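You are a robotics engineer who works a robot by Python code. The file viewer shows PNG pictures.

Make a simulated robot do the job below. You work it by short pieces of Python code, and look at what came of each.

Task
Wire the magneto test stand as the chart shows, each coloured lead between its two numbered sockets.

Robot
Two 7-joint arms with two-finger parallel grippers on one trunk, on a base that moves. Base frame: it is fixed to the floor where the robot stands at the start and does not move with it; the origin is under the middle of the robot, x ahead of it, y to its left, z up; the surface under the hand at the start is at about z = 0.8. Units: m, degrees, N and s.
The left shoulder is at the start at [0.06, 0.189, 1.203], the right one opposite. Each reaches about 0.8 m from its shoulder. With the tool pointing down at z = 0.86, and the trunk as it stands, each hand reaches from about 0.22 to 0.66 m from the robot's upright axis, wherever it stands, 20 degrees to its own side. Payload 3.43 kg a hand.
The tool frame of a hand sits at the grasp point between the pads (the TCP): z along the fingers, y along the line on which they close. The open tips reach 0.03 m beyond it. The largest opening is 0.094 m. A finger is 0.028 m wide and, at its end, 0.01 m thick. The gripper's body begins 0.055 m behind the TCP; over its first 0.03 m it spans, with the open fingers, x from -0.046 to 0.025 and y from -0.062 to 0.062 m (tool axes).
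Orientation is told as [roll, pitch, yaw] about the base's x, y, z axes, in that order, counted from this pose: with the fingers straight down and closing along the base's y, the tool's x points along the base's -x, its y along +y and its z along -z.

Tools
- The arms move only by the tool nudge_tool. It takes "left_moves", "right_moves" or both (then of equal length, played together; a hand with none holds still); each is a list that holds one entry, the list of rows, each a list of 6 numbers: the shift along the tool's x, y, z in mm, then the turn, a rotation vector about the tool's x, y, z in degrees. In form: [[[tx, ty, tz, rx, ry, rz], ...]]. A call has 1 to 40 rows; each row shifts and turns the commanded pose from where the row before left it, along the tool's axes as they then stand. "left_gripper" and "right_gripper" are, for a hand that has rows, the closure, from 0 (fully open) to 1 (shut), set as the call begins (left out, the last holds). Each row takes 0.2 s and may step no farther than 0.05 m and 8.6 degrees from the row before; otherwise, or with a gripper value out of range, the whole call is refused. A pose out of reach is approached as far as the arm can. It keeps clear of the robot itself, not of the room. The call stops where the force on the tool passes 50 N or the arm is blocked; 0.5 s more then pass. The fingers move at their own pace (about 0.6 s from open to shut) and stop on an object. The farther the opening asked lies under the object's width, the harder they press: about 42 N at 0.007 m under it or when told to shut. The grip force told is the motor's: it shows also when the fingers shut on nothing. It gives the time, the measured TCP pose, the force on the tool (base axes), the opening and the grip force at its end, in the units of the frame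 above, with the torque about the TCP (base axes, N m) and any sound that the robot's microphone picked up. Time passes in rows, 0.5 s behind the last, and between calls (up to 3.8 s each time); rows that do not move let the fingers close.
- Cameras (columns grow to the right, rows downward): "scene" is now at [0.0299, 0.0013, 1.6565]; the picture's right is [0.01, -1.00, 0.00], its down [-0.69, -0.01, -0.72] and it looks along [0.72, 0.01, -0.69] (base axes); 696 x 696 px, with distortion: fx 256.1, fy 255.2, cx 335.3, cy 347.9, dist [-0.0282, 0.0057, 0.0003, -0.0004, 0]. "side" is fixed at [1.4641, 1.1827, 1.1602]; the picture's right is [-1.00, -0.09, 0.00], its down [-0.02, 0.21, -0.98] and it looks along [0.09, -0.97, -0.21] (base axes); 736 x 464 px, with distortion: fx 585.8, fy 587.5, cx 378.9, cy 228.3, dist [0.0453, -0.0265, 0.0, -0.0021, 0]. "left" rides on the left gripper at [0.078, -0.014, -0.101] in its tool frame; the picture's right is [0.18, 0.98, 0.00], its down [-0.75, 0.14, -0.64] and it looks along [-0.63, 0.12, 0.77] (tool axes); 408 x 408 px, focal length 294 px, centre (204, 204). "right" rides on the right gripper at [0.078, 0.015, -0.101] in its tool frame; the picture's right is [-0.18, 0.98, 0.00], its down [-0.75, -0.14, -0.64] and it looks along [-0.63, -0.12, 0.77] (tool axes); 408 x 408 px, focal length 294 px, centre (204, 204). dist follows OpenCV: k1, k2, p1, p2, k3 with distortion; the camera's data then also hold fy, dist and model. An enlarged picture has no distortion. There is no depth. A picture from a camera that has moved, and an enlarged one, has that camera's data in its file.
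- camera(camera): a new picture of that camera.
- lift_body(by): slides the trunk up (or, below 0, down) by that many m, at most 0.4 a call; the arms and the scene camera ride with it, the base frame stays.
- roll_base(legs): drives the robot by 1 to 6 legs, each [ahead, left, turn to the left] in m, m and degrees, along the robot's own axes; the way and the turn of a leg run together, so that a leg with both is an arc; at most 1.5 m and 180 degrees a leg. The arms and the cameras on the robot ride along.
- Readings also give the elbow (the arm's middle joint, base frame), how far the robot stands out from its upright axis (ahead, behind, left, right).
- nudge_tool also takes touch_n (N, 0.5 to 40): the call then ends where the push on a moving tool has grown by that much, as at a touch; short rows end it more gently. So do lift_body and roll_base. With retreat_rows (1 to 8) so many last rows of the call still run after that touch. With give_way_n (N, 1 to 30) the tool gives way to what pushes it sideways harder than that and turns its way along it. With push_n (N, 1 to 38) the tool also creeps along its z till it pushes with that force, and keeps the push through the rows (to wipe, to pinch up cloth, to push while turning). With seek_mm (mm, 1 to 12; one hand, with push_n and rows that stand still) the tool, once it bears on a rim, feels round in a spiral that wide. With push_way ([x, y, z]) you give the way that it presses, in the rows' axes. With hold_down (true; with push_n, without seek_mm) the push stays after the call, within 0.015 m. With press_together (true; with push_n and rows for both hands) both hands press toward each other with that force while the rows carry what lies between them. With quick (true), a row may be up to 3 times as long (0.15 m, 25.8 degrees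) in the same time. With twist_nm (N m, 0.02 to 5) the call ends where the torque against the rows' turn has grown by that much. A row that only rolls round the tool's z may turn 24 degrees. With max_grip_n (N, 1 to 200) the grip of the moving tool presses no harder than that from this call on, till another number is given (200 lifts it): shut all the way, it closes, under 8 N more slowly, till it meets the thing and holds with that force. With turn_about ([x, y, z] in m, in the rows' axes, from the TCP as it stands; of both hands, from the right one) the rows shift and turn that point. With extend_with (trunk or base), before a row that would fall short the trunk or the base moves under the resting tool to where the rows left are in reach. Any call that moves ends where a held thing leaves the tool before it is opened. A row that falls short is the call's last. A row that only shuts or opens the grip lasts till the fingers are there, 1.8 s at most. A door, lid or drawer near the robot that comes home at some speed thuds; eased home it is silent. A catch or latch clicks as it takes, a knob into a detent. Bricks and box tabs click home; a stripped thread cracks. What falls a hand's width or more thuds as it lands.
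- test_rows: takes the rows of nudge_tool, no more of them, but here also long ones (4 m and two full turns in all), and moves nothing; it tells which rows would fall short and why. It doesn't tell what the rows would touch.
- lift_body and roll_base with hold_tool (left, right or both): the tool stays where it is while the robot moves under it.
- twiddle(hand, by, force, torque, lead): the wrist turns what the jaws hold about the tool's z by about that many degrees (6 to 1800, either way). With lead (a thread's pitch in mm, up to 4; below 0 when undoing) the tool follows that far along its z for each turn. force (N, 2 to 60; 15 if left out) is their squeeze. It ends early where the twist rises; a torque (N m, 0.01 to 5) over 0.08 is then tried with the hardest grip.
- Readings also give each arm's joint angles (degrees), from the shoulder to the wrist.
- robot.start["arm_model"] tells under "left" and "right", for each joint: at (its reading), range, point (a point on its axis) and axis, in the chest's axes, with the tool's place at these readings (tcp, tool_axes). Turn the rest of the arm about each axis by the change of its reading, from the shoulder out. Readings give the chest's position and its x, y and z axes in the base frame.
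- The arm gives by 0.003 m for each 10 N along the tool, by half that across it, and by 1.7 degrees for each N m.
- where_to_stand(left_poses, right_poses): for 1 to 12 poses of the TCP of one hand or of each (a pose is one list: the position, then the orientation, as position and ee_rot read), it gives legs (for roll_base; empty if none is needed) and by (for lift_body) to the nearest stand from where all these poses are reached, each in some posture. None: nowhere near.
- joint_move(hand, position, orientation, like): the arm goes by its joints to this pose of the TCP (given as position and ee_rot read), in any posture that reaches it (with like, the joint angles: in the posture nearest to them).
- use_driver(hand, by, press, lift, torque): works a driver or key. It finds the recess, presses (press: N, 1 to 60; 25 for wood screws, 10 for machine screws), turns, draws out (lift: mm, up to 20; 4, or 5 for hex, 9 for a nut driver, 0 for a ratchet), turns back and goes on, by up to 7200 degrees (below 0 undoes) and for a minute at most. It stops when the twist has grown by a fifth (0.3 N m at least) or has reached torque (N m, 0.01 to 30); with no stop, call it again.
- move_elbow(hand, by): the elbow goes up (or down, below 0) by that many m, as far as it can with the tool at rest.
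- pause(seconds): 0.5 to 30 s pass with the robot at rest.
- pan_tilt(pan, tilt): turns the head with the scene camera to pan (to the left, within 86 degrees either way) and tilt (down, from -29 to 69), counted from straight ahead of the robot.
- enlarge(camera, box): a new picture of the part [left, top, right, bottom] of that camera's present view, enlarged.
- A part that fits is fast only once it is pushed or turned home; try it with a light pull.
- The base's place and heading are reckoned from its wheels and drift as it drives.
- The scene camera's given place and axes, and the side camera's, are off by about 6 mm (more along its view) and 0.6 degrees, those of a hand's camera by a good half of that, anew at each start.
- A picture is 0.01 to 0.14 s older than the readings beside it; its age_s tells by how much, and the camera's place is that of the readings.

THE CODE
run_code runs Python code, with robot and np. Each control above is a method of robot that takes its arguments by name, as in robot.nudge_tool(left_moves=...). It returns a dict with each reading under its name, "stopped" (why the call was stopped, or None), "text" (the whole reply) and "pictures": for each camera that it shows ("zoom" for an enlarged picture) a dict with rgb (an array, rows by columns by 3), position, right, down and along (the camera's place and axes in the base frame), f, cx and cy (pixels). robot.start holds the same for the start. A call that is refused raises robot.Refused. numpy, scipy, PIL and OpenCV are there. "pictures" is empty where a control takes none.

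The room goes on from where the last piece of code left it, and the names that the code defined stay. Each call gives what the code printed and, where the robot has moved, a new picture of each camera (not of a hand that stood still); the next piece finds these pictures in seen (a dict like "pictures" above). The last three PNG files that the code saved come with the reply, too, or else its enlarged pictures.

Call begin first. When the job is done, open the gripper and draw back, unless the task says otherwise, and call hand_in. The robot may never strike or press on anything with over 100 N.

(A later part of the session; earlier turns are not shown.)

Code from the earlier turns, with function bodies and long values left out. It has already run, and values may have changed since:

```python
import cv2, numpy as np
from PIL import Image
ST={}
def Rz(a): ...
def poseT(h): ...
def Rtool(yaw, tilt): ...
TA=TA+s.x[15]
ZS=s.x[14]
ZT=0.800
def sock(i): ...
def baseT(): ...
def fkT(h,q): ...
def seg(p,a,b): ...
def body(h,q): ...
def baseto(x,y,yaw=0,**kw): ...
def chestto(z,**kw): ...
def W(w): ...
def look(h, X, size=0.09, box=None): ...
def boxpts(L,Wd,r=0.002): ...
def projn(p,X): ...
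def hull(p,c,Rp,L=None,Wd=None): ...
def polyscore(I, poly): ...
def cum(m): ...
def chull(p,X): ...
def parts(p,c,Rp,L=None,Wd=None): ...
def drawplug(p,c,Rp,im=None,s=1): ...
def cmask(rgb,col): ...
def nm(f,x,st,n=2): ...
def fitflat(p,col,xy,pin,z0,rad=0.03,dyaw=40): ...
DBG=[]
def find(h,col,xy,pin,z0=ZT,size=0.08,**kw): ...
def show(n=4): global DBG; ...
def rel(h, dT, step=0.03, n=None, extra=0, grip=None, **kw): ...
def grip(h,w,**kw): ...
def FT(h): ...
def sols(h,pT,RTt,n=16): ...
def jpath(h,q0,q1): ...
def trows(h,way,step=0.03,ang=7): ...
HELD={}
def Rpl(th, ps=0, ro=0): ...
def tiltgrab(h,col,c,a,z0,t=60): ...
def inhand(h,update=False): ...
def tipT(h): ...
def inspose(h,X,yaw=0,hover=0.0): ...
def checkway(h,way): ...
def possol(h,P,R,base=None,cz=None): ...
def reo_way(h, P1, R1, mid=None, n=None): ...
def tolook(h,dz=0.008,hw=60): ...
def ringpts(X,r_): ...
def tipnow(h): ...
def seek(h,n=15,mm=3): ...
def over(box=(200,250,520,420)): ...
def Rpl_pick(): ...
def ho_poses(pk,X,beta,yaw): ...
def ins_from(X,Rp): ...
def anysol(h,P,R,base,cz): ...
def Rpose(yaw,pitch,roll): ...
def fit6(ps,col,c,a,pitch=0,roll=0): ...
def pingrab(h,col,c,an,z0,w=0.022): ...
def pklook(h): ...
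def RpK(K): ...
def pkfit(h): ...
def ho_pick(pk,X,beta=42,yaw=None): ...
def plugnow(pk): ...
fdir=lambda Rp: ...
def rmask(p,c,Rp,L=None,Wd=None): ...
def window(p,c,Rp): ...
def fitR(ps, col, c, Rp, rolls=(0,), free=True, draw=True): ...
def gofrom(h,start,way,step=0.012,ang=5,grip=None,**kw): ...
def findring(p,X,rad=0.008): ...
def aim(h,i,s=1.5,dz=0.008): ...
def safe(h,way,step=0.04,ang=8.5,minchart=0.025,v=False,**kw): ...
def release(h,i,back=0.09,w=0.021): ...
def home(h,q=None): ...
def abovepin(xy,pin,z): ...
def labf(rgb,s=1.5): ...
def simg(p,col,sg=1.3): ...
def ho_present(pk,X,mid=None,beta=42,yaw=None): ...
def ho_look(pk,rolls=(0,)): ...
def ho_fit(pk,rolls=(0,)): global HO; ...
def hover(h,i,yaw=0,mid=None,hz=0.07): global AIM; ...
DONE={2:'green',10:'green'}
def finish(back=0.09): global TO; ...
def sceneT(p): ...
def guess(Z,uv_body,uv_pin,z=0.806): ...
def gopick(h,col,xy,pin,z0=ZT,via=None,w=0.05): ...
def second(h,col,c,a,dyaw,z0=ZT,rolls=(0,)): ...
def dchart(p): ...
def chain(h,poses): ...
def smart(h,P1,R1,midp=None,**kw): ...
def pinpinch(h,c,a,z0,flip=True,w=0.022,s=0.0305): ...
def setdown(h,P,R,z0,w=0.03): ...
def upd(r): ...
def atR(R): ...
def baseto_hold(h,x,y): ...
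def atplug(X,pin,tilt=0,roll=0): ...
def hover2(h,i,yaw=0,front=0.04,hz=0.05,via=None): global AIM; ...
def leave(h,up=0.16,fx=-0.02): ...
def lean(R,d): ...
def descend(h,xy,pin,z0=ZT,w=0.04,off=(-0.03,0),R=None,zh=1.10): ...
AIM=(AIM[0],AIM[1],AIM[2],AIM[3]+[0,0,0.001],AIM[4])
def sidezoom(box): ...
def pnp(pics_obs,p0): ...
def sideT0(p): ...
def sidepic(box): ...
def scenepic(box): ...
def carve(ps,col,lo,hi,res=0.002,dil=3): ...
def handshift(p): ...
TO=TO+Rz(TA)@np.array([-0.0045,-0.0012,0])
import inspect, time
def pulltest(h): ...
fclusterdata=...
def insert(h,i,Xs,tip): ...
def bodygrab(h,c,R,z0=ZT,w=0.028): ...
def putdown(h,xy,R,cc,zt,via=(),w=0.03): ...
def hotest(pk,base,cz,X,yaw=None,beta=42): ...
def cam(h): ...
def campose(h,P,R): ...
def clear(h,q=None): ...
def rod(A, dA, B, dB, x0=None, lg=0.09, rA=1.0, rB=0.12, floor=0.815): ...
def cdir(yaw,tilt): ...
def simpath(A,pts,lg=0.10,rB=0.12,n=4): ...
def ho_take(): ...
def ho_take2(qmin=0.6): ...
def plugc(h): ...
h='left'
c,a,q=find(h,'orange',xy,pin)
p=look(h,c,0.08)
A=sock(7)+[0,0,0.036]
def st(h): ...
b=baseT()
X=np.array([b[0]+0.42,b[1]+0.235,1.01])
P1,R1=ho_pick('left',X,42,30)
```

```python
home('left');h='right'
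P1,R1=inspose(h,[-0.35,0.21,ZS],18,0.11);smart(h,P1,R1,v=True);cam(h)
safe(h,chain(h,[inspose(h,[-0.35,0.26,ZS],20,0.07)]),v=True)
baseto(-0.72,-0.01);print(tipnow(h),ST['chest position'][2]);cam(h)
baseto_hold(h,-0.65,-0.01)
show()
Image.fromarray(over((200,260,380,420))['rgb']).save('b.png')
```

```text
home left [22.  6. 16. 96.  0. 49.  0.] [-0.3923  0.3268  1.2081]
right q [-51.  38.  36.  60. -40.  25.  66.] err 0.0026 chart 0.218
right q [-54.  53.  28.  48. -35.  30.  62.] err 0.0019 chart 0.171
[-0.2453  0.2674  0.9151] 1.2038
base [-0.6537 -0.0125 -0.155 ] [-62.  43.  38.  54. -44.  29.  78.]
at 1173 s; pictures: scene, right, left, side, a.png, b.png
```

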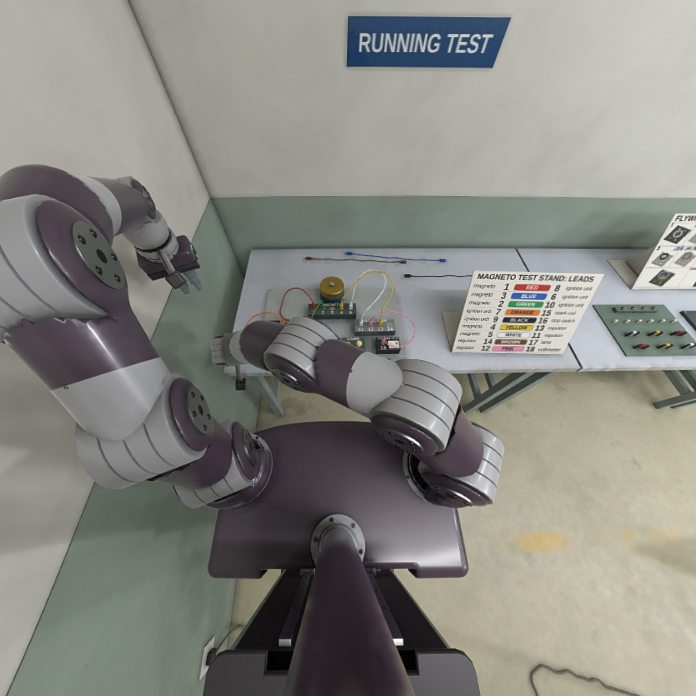

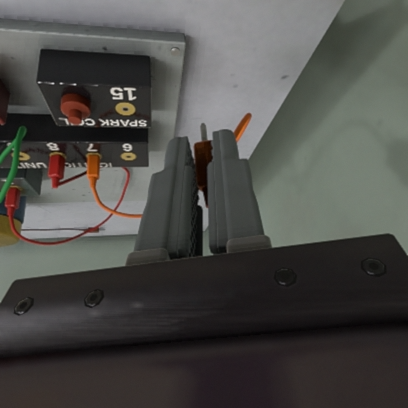

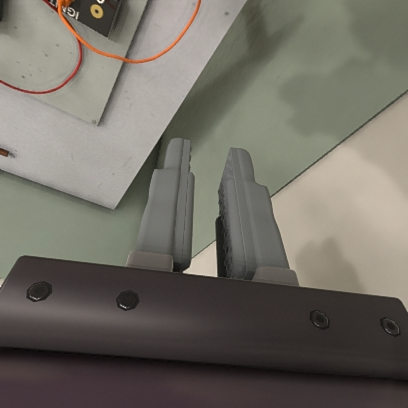

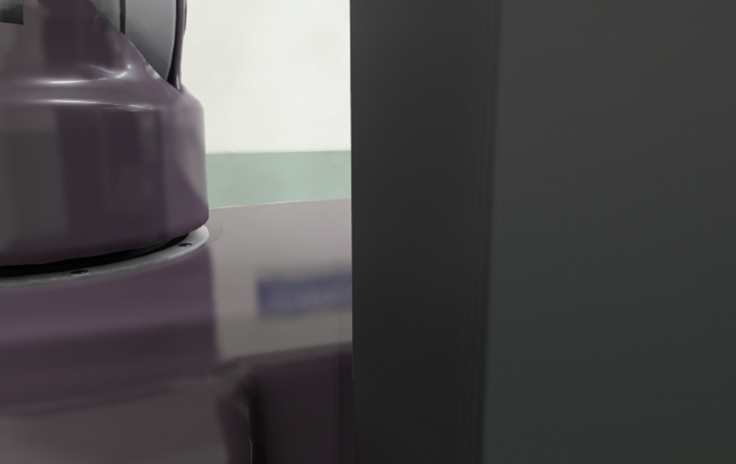

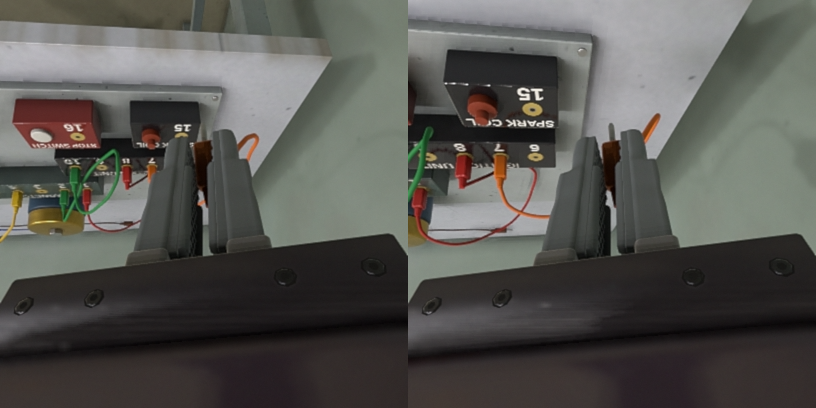

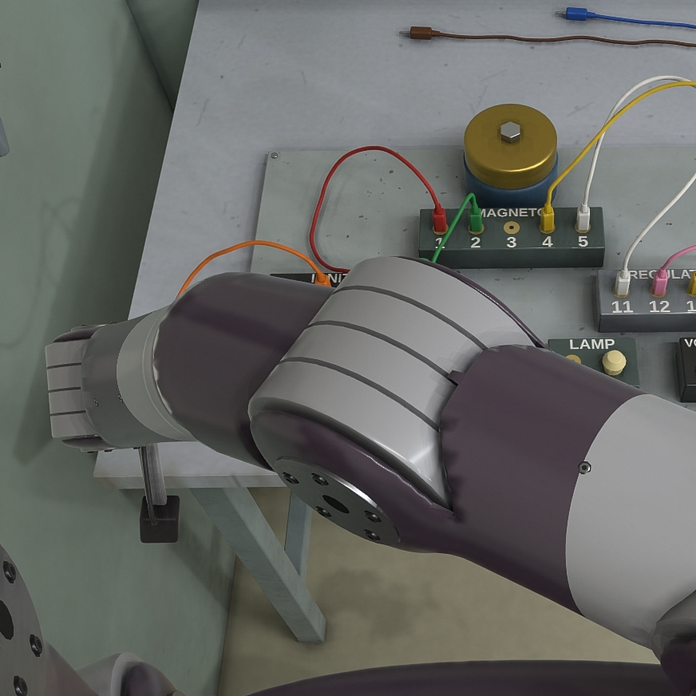

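```python
for yw in (-4,0,6):
    try:
        hover2(h,15,yw,front=0.004,hz=0.05,via=[(-0.185,0.245,0.065)]);break
    except RuntimeError as e:
        print(yw,e)
        if 'did not arrive' in str(e): break
show()
```

```text
right q [-54.  63.  29.  38. -40.  40.  87.] err 0.0014 chart 0.159
F [-0.7909 -0.3075 -0.2   ]
ring-model [-7.2 -0.2  0. ] q 0.94 tip-ring [ 6.8  1.1 14.9]
at 1176 s; pictures: scene, right, side, a.png
```

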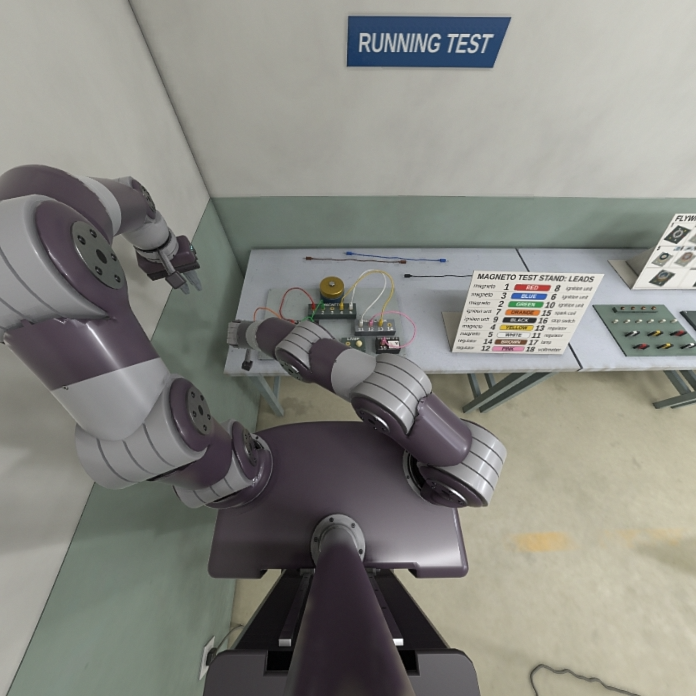

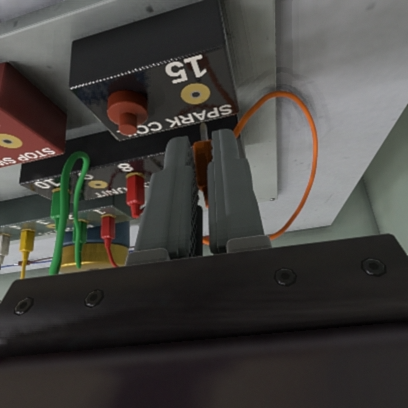

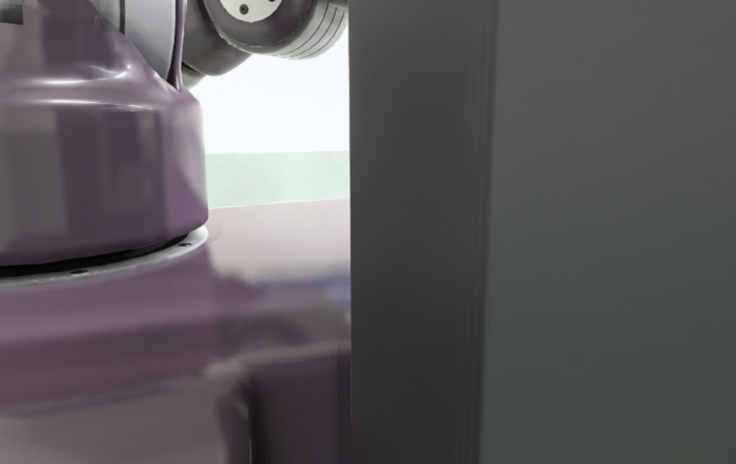

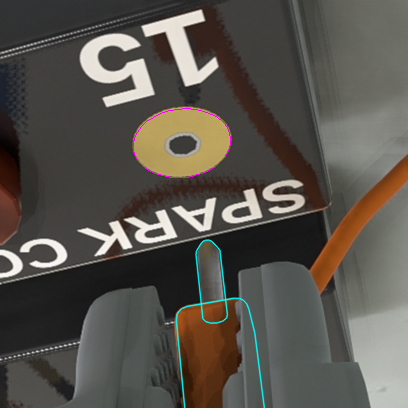

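```python
def reaim():
    global TO,AIM
    h,i,Xs,tip,q=AIM;assert q>0.45
    TO=TO+Rz(TA)@(Xs-sock(i))*[1,1,0]
    p,Xs,tip,q,im=aim(h,i,s=1);AIM=(h,i,Xs,tip,q)
def finish(back=0.09,w=0.019):
    global TO
    reaim()
    h,i,Xs,tip,q=AIM;assert q>0.4
    heard,dep=insert(h,i,Xs,tip)
    assert heard and dep<-0.011,'not home'
    pulltest(h);release(h,i,back,w);DONE[i]=HELD[h]['col']
    print('done',i,DONE[i],np.round(ST[h+'_joint angles']))
try: finish(w=0.018);cam(h)
finally: show()
```

```text
ring-model [-0. -0.  0.] q 0.94 tip-ring [ 6.8  1.1 14.9]
ring-model [ 1.2 -0.6  0. ] q 0.88 tip-ring [-0.1 -1.2  4.7]
seek: heard snap depth -14.1 went [-0.8  0.7 -6.6] tip-ring [ -0.7   2.  -14.3]  it sank and bears again, or is held fro [-2.0906 -0.2817  0.7   ]
press [-4.4 -5.  15.4] dz 0.1 None None
done 15 orange [-60.  48.  38.  46. -44.  43.  96.]
at 1190 s; pictures: scene, right, side, a.png
```

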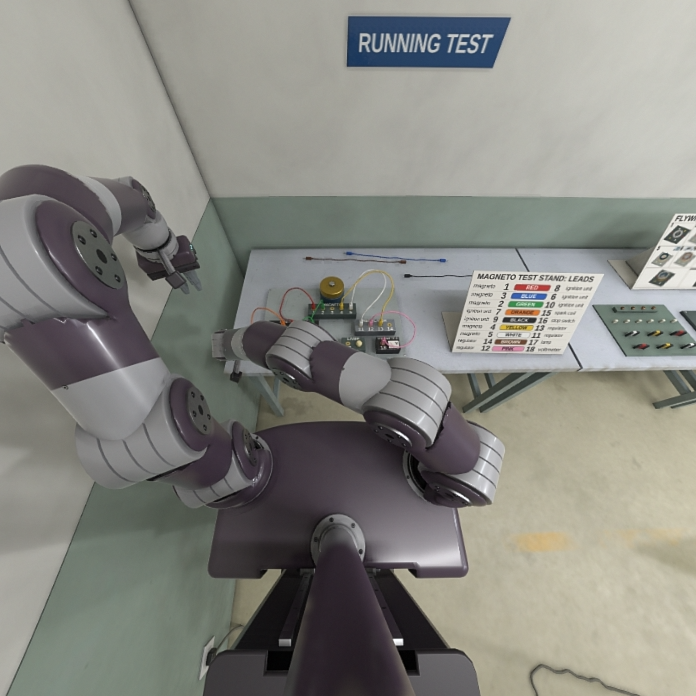

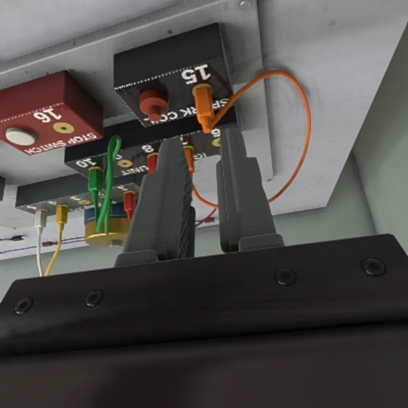

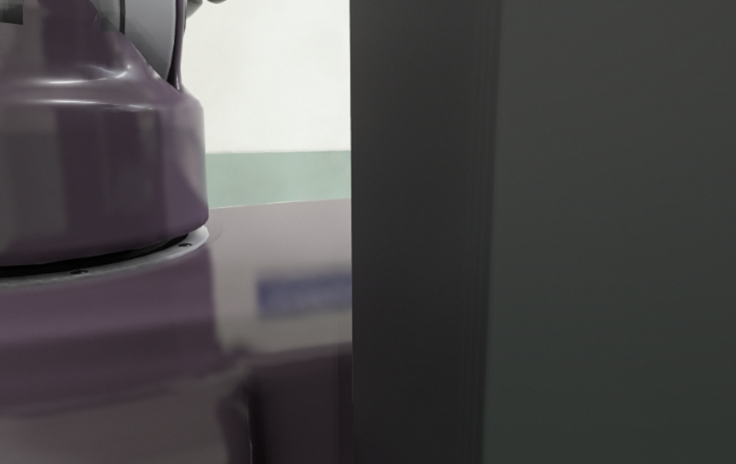

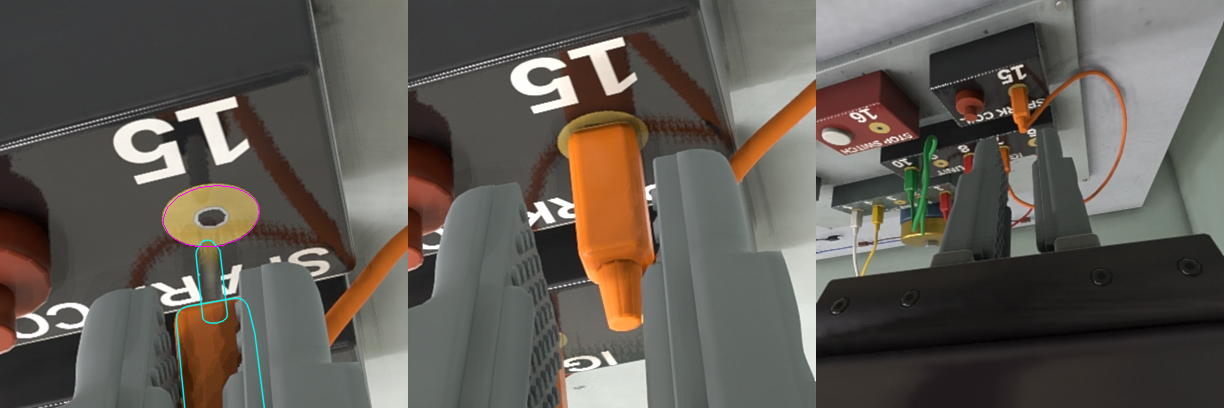

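```python
P,R=poseT(h)
safe(h,chain(h,[(P+[-0.025,-0.03,0.04],R),(P+[-0.02,-0.2,0.12],Rtool(0,-25)),(P+[0.02,-0.42,0.24],Rtool(-10,-20))]),v=True)
home(h)
baseto(-0.55,-0.30);chestto(1.40)
Image.fromarray(sidezoom((30,250,270,402))).save('b.png')
Z=over((190,280,480,410));Image.fromarray(Z['rgb']).save('c.png')
```

```text
right q [ -4.  -9.  30. 102.  -7.  38.  18.] err 0.0036 chart 0.187
home right [15.  3. 24. 93.  0. 48. -0.] [-0.1927 -0.3061  1.2018]
at 1201 s; pictures: scene, right, left, side, b.png, c.png
```

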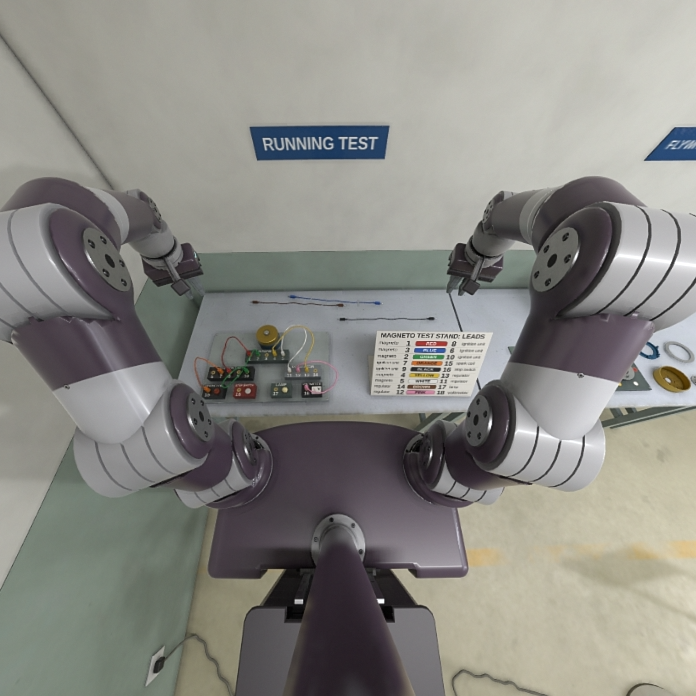

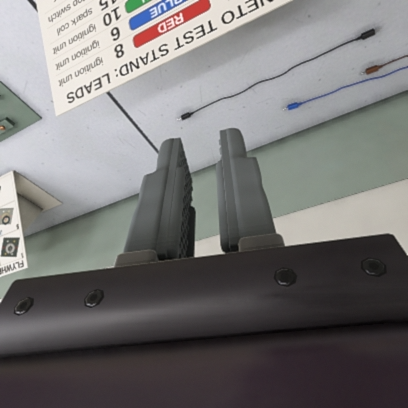

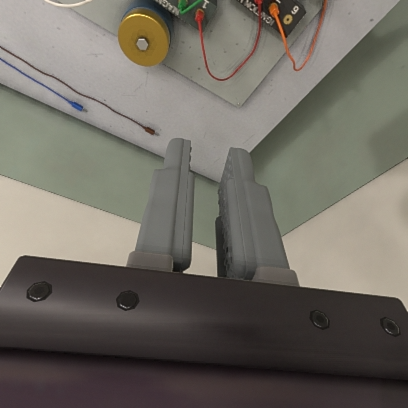

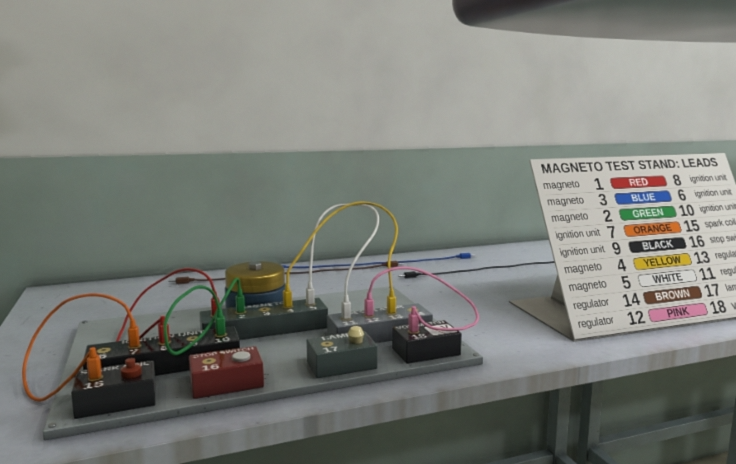

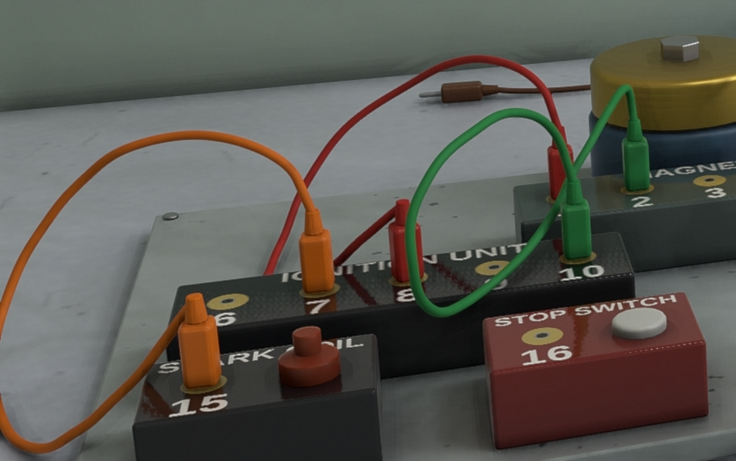

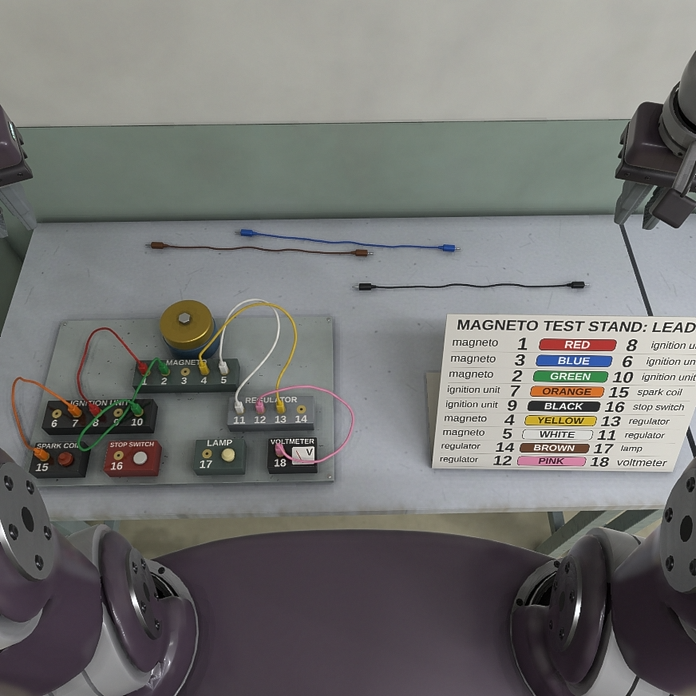

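```python
ps=sidepic((110,235,290,348+10));pc=scenepic((200,335,290,405))
V=np.array(carve([ps,pc],'green',[-0.2,0.0,0.85],[0.08,0.26,1.02]))
for y in np.arange(0.05,0.17,0.01):
    s=V[np.abs(V[:,1]-y)<0.002]
    if len(s):
        lb=fclusterdata(s,0.005,'distance') if len(s)>1 else np.array([1])
        print(round(y,3),[(np.round(s[lb==k].mean(0)[[0,2]],3).tolist(),int((lb==k).sum())) for k in set(lb)])
xy,pin=guess(Z,(365,287),(354,287));print(xy,pin)
baseto(-0.40,-0.42);chestto(1.22);baseto(-0.33,-0.42)
h='left';descend(h,xy,90,off=(0,0))
c,a,q=find(h,'black',xy,90)
p=look(h,c,0.08);DBG.append(np.dstack([((simg(p,'black')+1)*127).astype(np.uint8)]*3));show()
```

```text
scene shift [ 0.0046  0.001  -0.    ] 5
0.05 [([-0.022, 0.895], 158), ([-0.08, 0.924], 1), ([-0.082, 0.879], 7), ([-0.108, 0.911], 209), ([-0.1, 0.876], 1)]
0.06 [([-0.134, 0.931], 14), ([-0.047, 0.889], 584)]
0.07 [([-0.127, 0.913], 8), ([-0.064, 0.872], 463)]
0.08 [([-0.087, 0.908], 32), ([-0.094, 0.857], 2), ([-0.101, 0.866], 7), ([-0.13, 0.914], 78), ([-0.068, 0.864], 318), ([-0.114, 0.883], 23), ([-0.124, 0.898], 1)]
0.09 [([-0.167, 0.939], 47), ([-0.102, 0.922], 29), ([-0.086, 0.86], 195)]
0.1 [([-0.187, 0.949], 11), ([-0.113, 0.927], 16), ([-0.097, 0.854], 34)]
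0.11 [([-0.111, 0.852], 32), ([-0.189, 0.948], 17), ([-0.13, 0.928], 48)]
0.12 [([-0.123, 0.852], 24), ([-0.181, 0.939], 27), ([-0.143, 0.926], 70)]
0.13 [([-0.155, 0.922], 71), ([-0.135, 0.853], 18)]
0.14 [([-0.147, 0.9], 122), ([-0.157, 0.87], 45), ([-0.092, 0.85], 1)]
[ 0.2133 -0.3381] 89.3168974942784
left q [-8. 60. 27. 57.  0. 37. 99.] err 0.0022 chart 0.14500000000000002
find black [ 0.2204 -0.3341  0.806 ] 91.0 q 0.71
at 1214 s; pictures: scene, right, left, side, a.png
```

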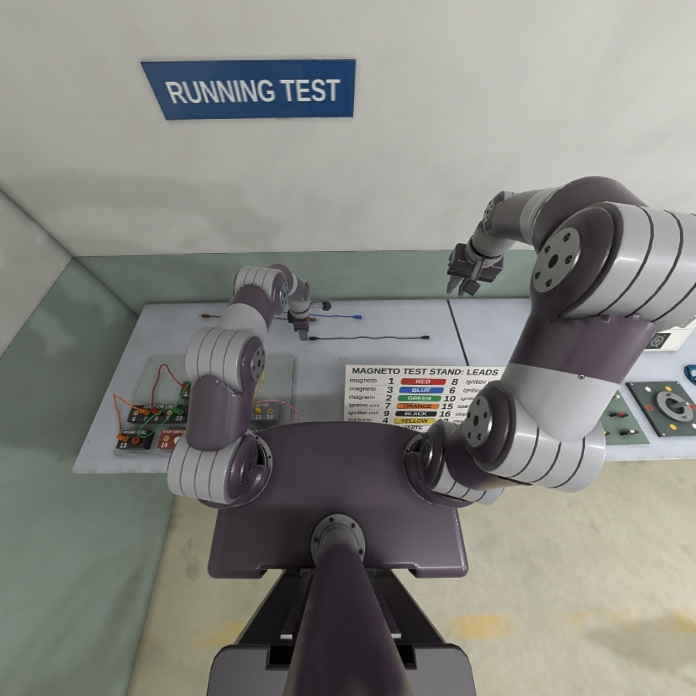

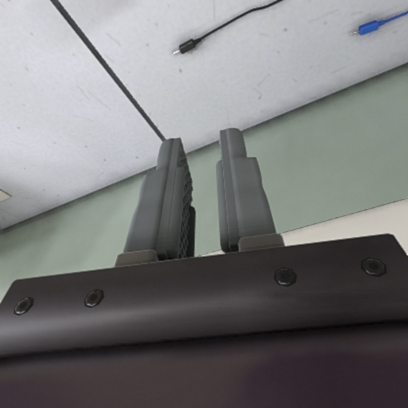

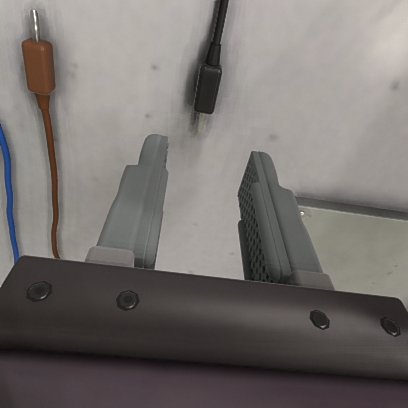

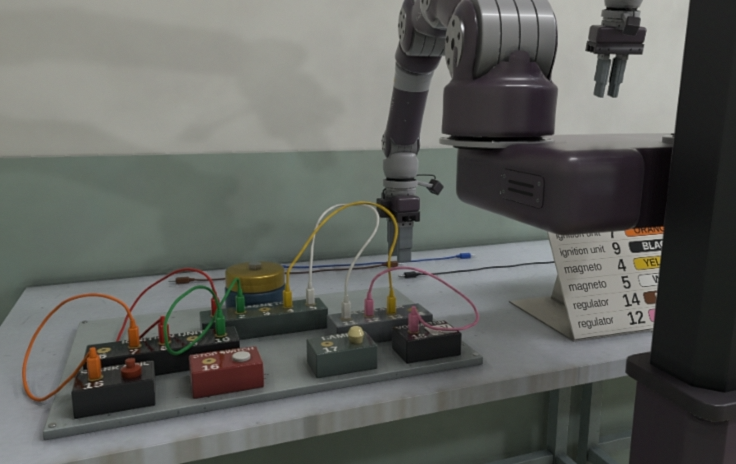

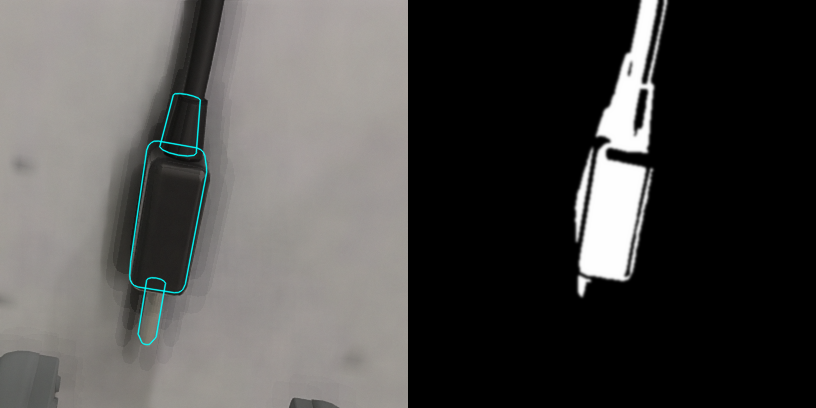

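```python
_simg1=simg
def simg(p,col,sg=1.3):
    if col!='black': return _simg1(p,col,sg)
    V=cv2.GaussianBlur(p['rgb'],(0,0),1.0).max(2);m=(V<BV).astype(np.uint8)
    m=cv2.morphologyEx(m,cv2.MORPH_CLOSE,cv2.getStructuringElement(cv2.MORPH_ELLIPSE,(25,25)))
    return cv2.GaussianBlur(m.astype(np.float32),(0,0),sg)*2-1
BV=46
pingrab(h,'black',c+[0,0.0005,0],[a,0,0],ZT,w=0.018)
assert 0.001<ST['left_width']<0.006
rel(h,[0,0.01,0.02]);cam(h)
safe(h,chain(h,[atplug([0.225,-0.25,0.83],90),atplug([0.225,-0.18,0.83],90)]),v=True)
baseto(-0.33,-0.06);print(baseT(),plugnow(h)[0])
P,R=atplug([0.225,0.19,0.83],90);safe(h,[(P,R)])
setdown(h,P,R,ZT,w=0.025)
c,a,q=find(h,'black',(0.225,0.19),90)
safe(h,chain(h,[(poseT(h)[0]+[-0.04,0,0.22],lean(poseT(h)[1],12))]))
home(h)
Z=over((230,270,470,400));Image.fromarray(Z['rgb']).save('b.png');show()
```

```text
touch True dz -0.0009 [ 0.0622 -0.3551 -0.6   ]
width 0.0016 42.0 [ 0.5382 -0.0184  0.5   ]
left q [10. 65. 25. 52. -0. 38. 81.] err 0.0005 chart 0.133
[-0.3361 -0.0672 -0.255 ] [0.2178 0.1755 0.8292]
down True [0.2268 0.2211 0.83  ]
find black [0.2269 0.1894 0.806 ] 89.3 q 0.98
home left [22.  3. 23. 93.  0. 49. -0.] [0.106  0.2717 1.2076]
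at 1234 s; pictures: scene, right, left, side, b.png, a.png
```

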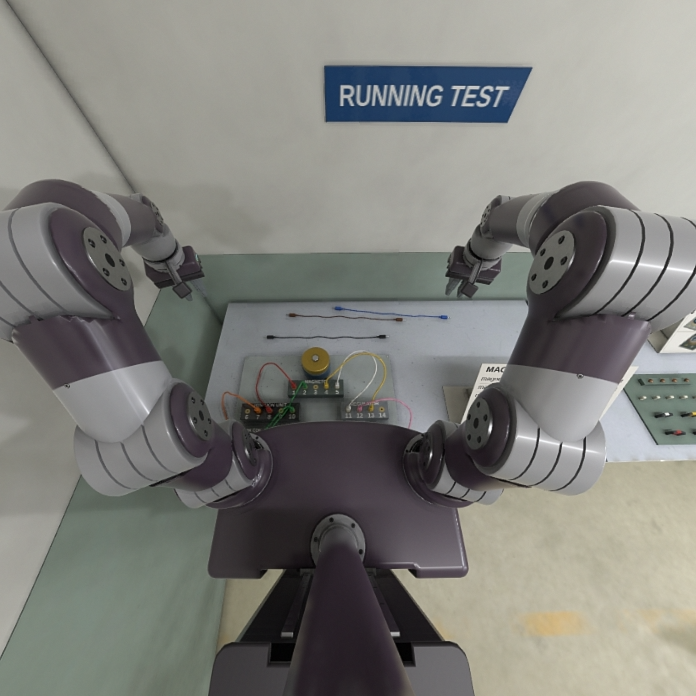

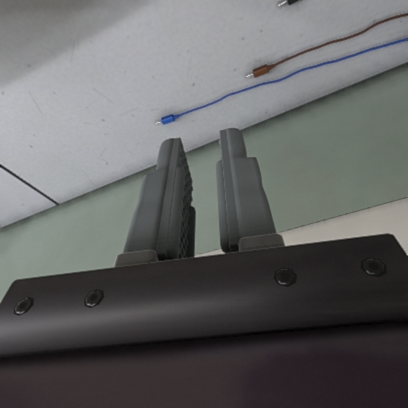

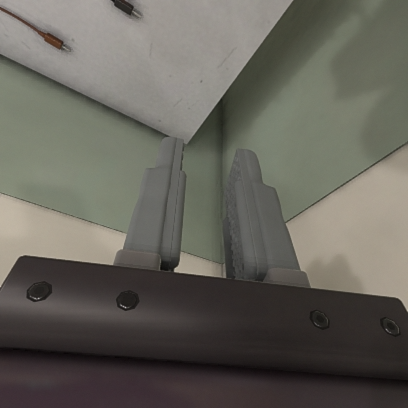

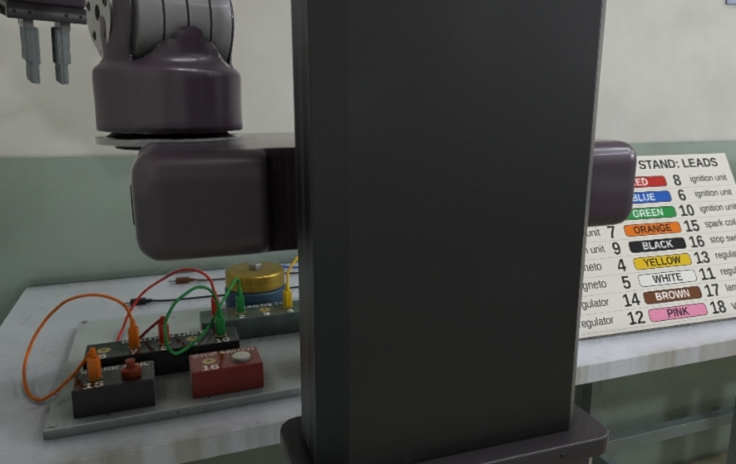

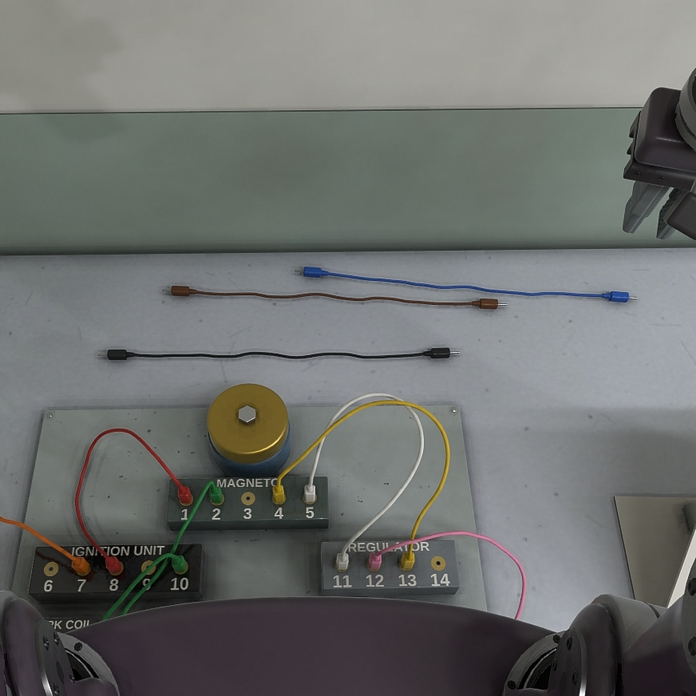

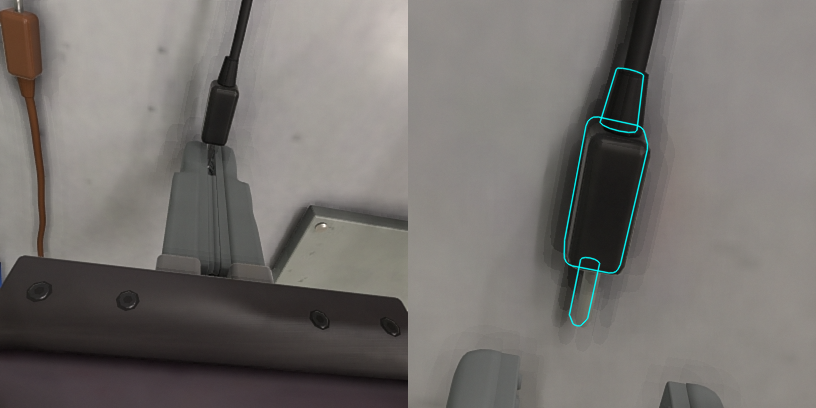

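```python
xy,pin=guess(Z,(440,353),(459,353));print(xy,pin)
h='right'
descend(h,xy,-90,off=(0,0))
c,a,q=find(h,'black',xy,-90)
def dbgmask(p,col): DBG.append(np.dstack([((simg(p,col)+1)*127).astype(np.uint8)]*3))
p=look(h,c,0.08);dbgmask(p,'black');show()
```

```text
[ 0.2167 -0.2558] -90.36768642892665
right q [ 3. 60. 27. 55.  0. 37. 86.] err 0.0035 chart 0.14100000000000001
find black [ 0.2248 -0.2525  0.806 ] -89.9 q 0.98
at 1240 s; pictures: scene, right, side, a.png
```

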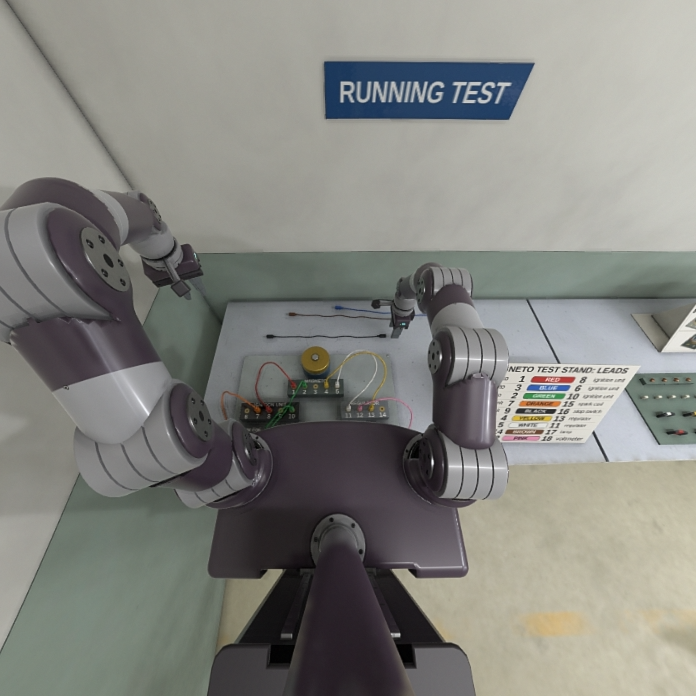

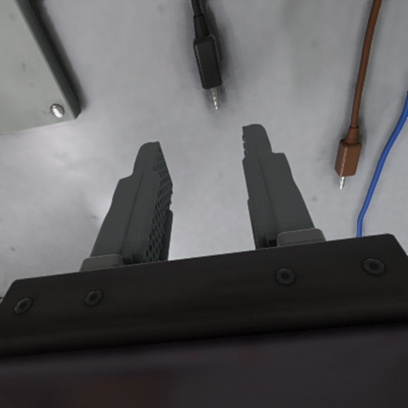

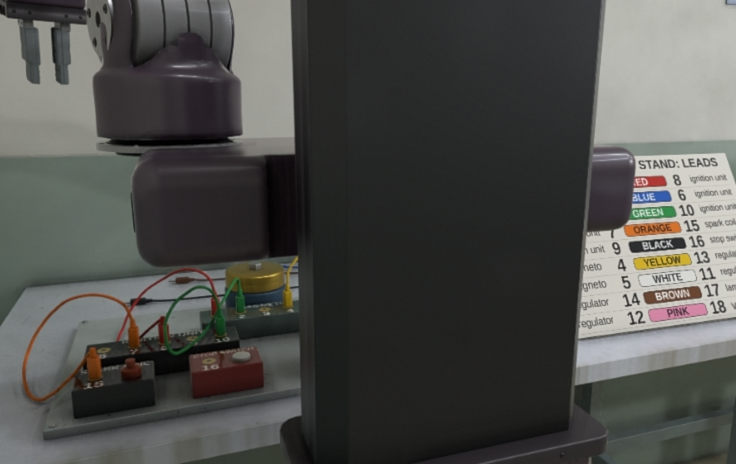

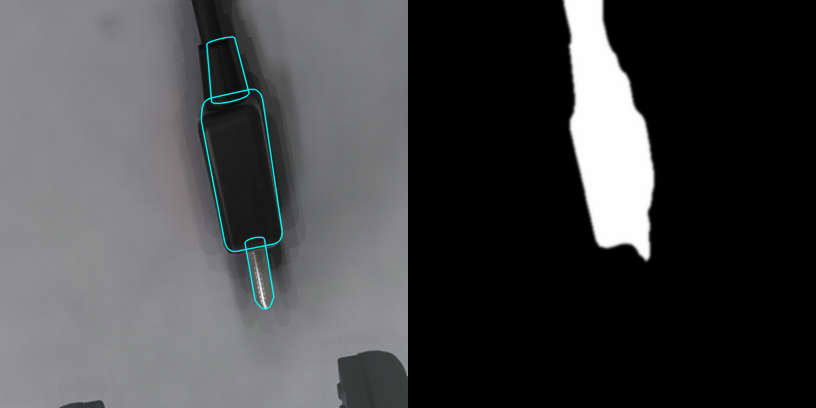

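```python
pingrab(h,'black',c,[a+1,0,0],ZT,w=0.018)
assert 0.001<ST[h+'_width']<0.006
rel(h,[0,0.005,0.03])
b=baseT();X=np.array([b[0]+0.52,b[1]-0.005,1.025])
P1,R1=ho_pick('right',X)
safe(h,chain(h,[atplug([0.22,-0.21,0.89],-92,8),atplug([0.205,-0.145,0.965],-98,25),(P1,R1)]),v=True)
HO_=ho_look('right')
dbgmask(look('left',HO_['X'],0.07),'black');dbgmask(look('right',HO_['X'],0.06),'black');show()
```

```text
touch True dz -0.0005 [-0.1831  0.0806  0.3   ]
width 0.0019 41.8 [-0.5894  0.1502 -0.3   ]
right q [-2. 27. 45. 75. 70. 43. 49.] err 0.0007 chart 0.134
left q [  0.   9.  65.  80.  91.  48. -81.] err 0.0019 chart 0.157
fitR [-1.8 -2.7 -1.2 -4.4 -2.2 -0.3  0.5  1.7] q 0.91
at 1254 s; pictures: scene, right, left, side, a.png
```

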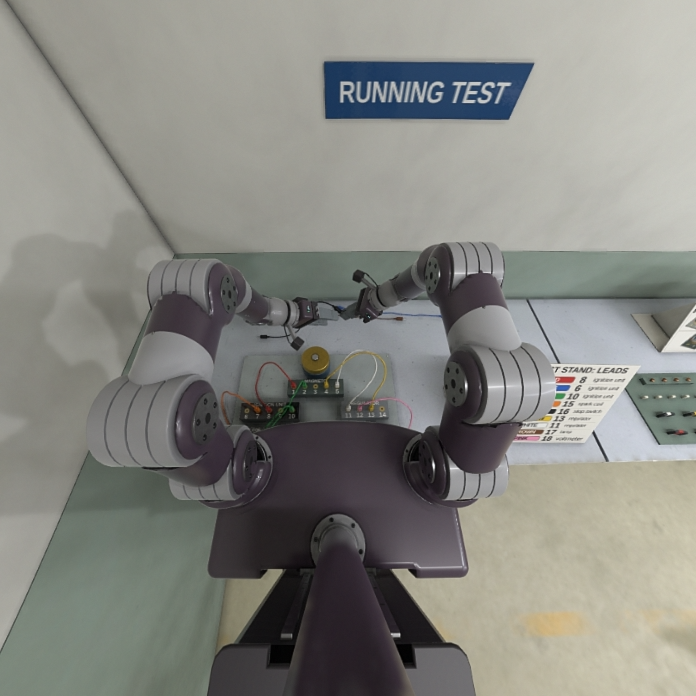

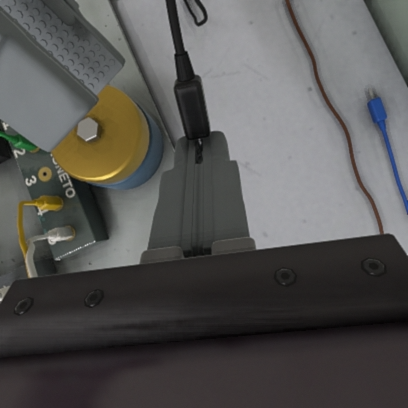

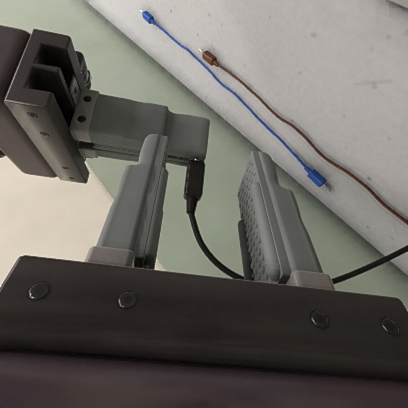

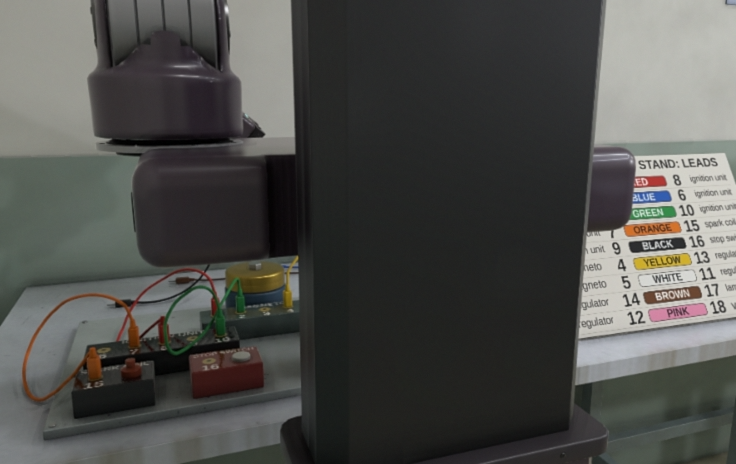

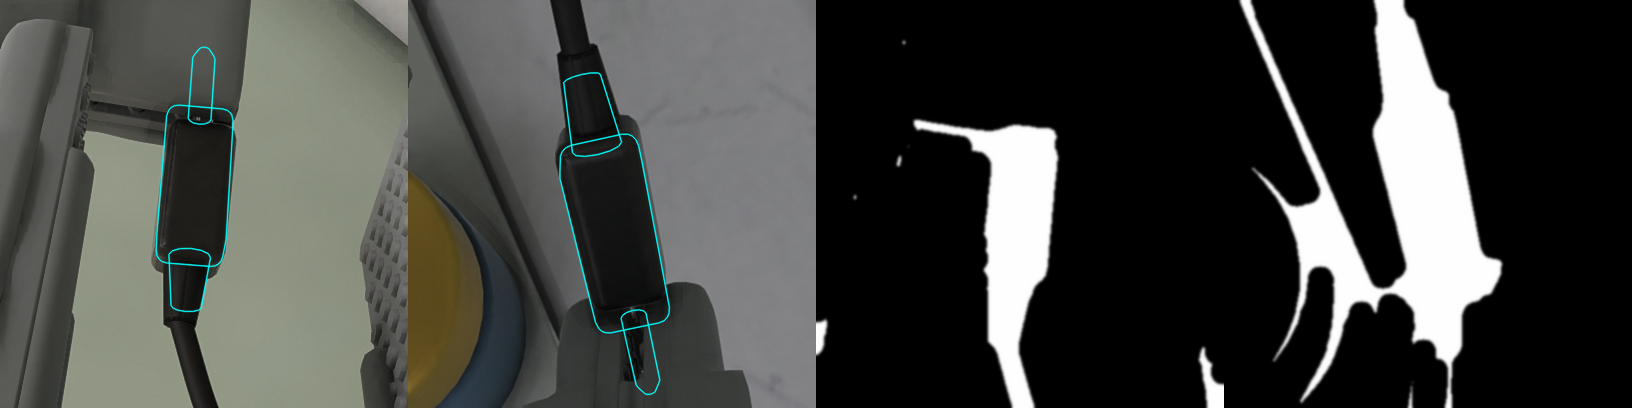

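```python
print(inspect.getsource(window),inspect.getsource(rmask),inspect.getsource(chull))
_window0=window
CUT=False
def window(p,c,Rp):
    w=_window0(p,c,Rp)
    if not CUT: return w
    u0,u1=projn(p,np.array([c,c+Rp[:,0]*0.004]));d=(u1-u0)/np.linalg.norm(u1-u0)
    yy,xx=np.mgrid[:w.shape[0],:w.shape[1]]
    return w*(((xx-u1[0])*d[0]+(yy-u1[1])*d[1])<0)
def simg(p,col,sg=1.3):
    if col!='black': return _simg1(p,col,sg)
    V=cv2.GaussianBlur(p['rgb'],(0,0),1.0).max(2).astype(np.float32)
    n=V.shape[0];cen=V[n//5:-n//5,n//5:-n//5];lo=np.percentile(cen,8);hi=np.percentile(cen,70)
    m=(V<lo+BF*(hi-lo)).astype(np.uint8)
    m=cv2.morphologyEx(m,cv2.MORPH_CLOSE,cv2.getStructuringElement(cv2.MORPH_ELLIPSE,(9,9)))
    return cv2.GaussianBlur(m.astype(np.float32),(0,0),sg)*2-1
BF=0.6;CUT=True
HO_=ho_fit('right')
for hh,s in (('left',0.07),('right',0.06)):
    p=look(hh,HO_['X'],s);DBG.append(np.dstack([((simg(p,'black')*window(p,HO_['X'],HO_['Rp'])+1)*127).astype(np.uint8)]*3))
show()
```

```text
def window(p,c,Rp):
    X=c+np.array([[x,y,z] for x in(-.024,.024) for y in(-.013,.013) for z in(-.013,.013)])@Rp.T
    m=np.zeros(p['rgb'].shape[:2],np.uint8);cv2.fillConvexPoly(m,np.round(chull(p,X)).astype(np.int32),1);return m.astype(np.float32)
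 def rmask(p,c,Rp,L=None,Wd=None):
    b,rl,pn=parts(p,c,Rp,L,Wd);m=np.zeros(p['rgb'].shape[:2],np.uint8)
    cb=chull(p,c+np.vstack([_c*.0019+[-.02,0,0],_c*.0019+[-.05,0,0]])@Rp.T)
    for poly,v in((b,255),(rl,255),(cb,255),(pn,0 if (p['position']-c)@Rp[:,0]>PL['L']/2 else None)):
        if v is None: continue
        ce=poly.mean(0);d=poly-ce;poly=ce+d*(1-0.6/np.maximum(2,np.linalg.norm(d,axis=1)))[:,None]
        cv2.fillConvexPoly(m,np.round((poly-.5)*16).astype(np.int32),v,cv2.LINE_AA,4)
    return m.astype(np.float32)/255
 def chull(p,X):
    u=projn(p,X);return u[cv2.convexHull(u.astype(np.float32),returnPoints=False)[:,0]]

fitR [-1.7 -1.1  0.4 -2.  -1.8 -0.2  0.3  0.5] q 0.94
at 1256 s; pictures: scene, side, a.png
```

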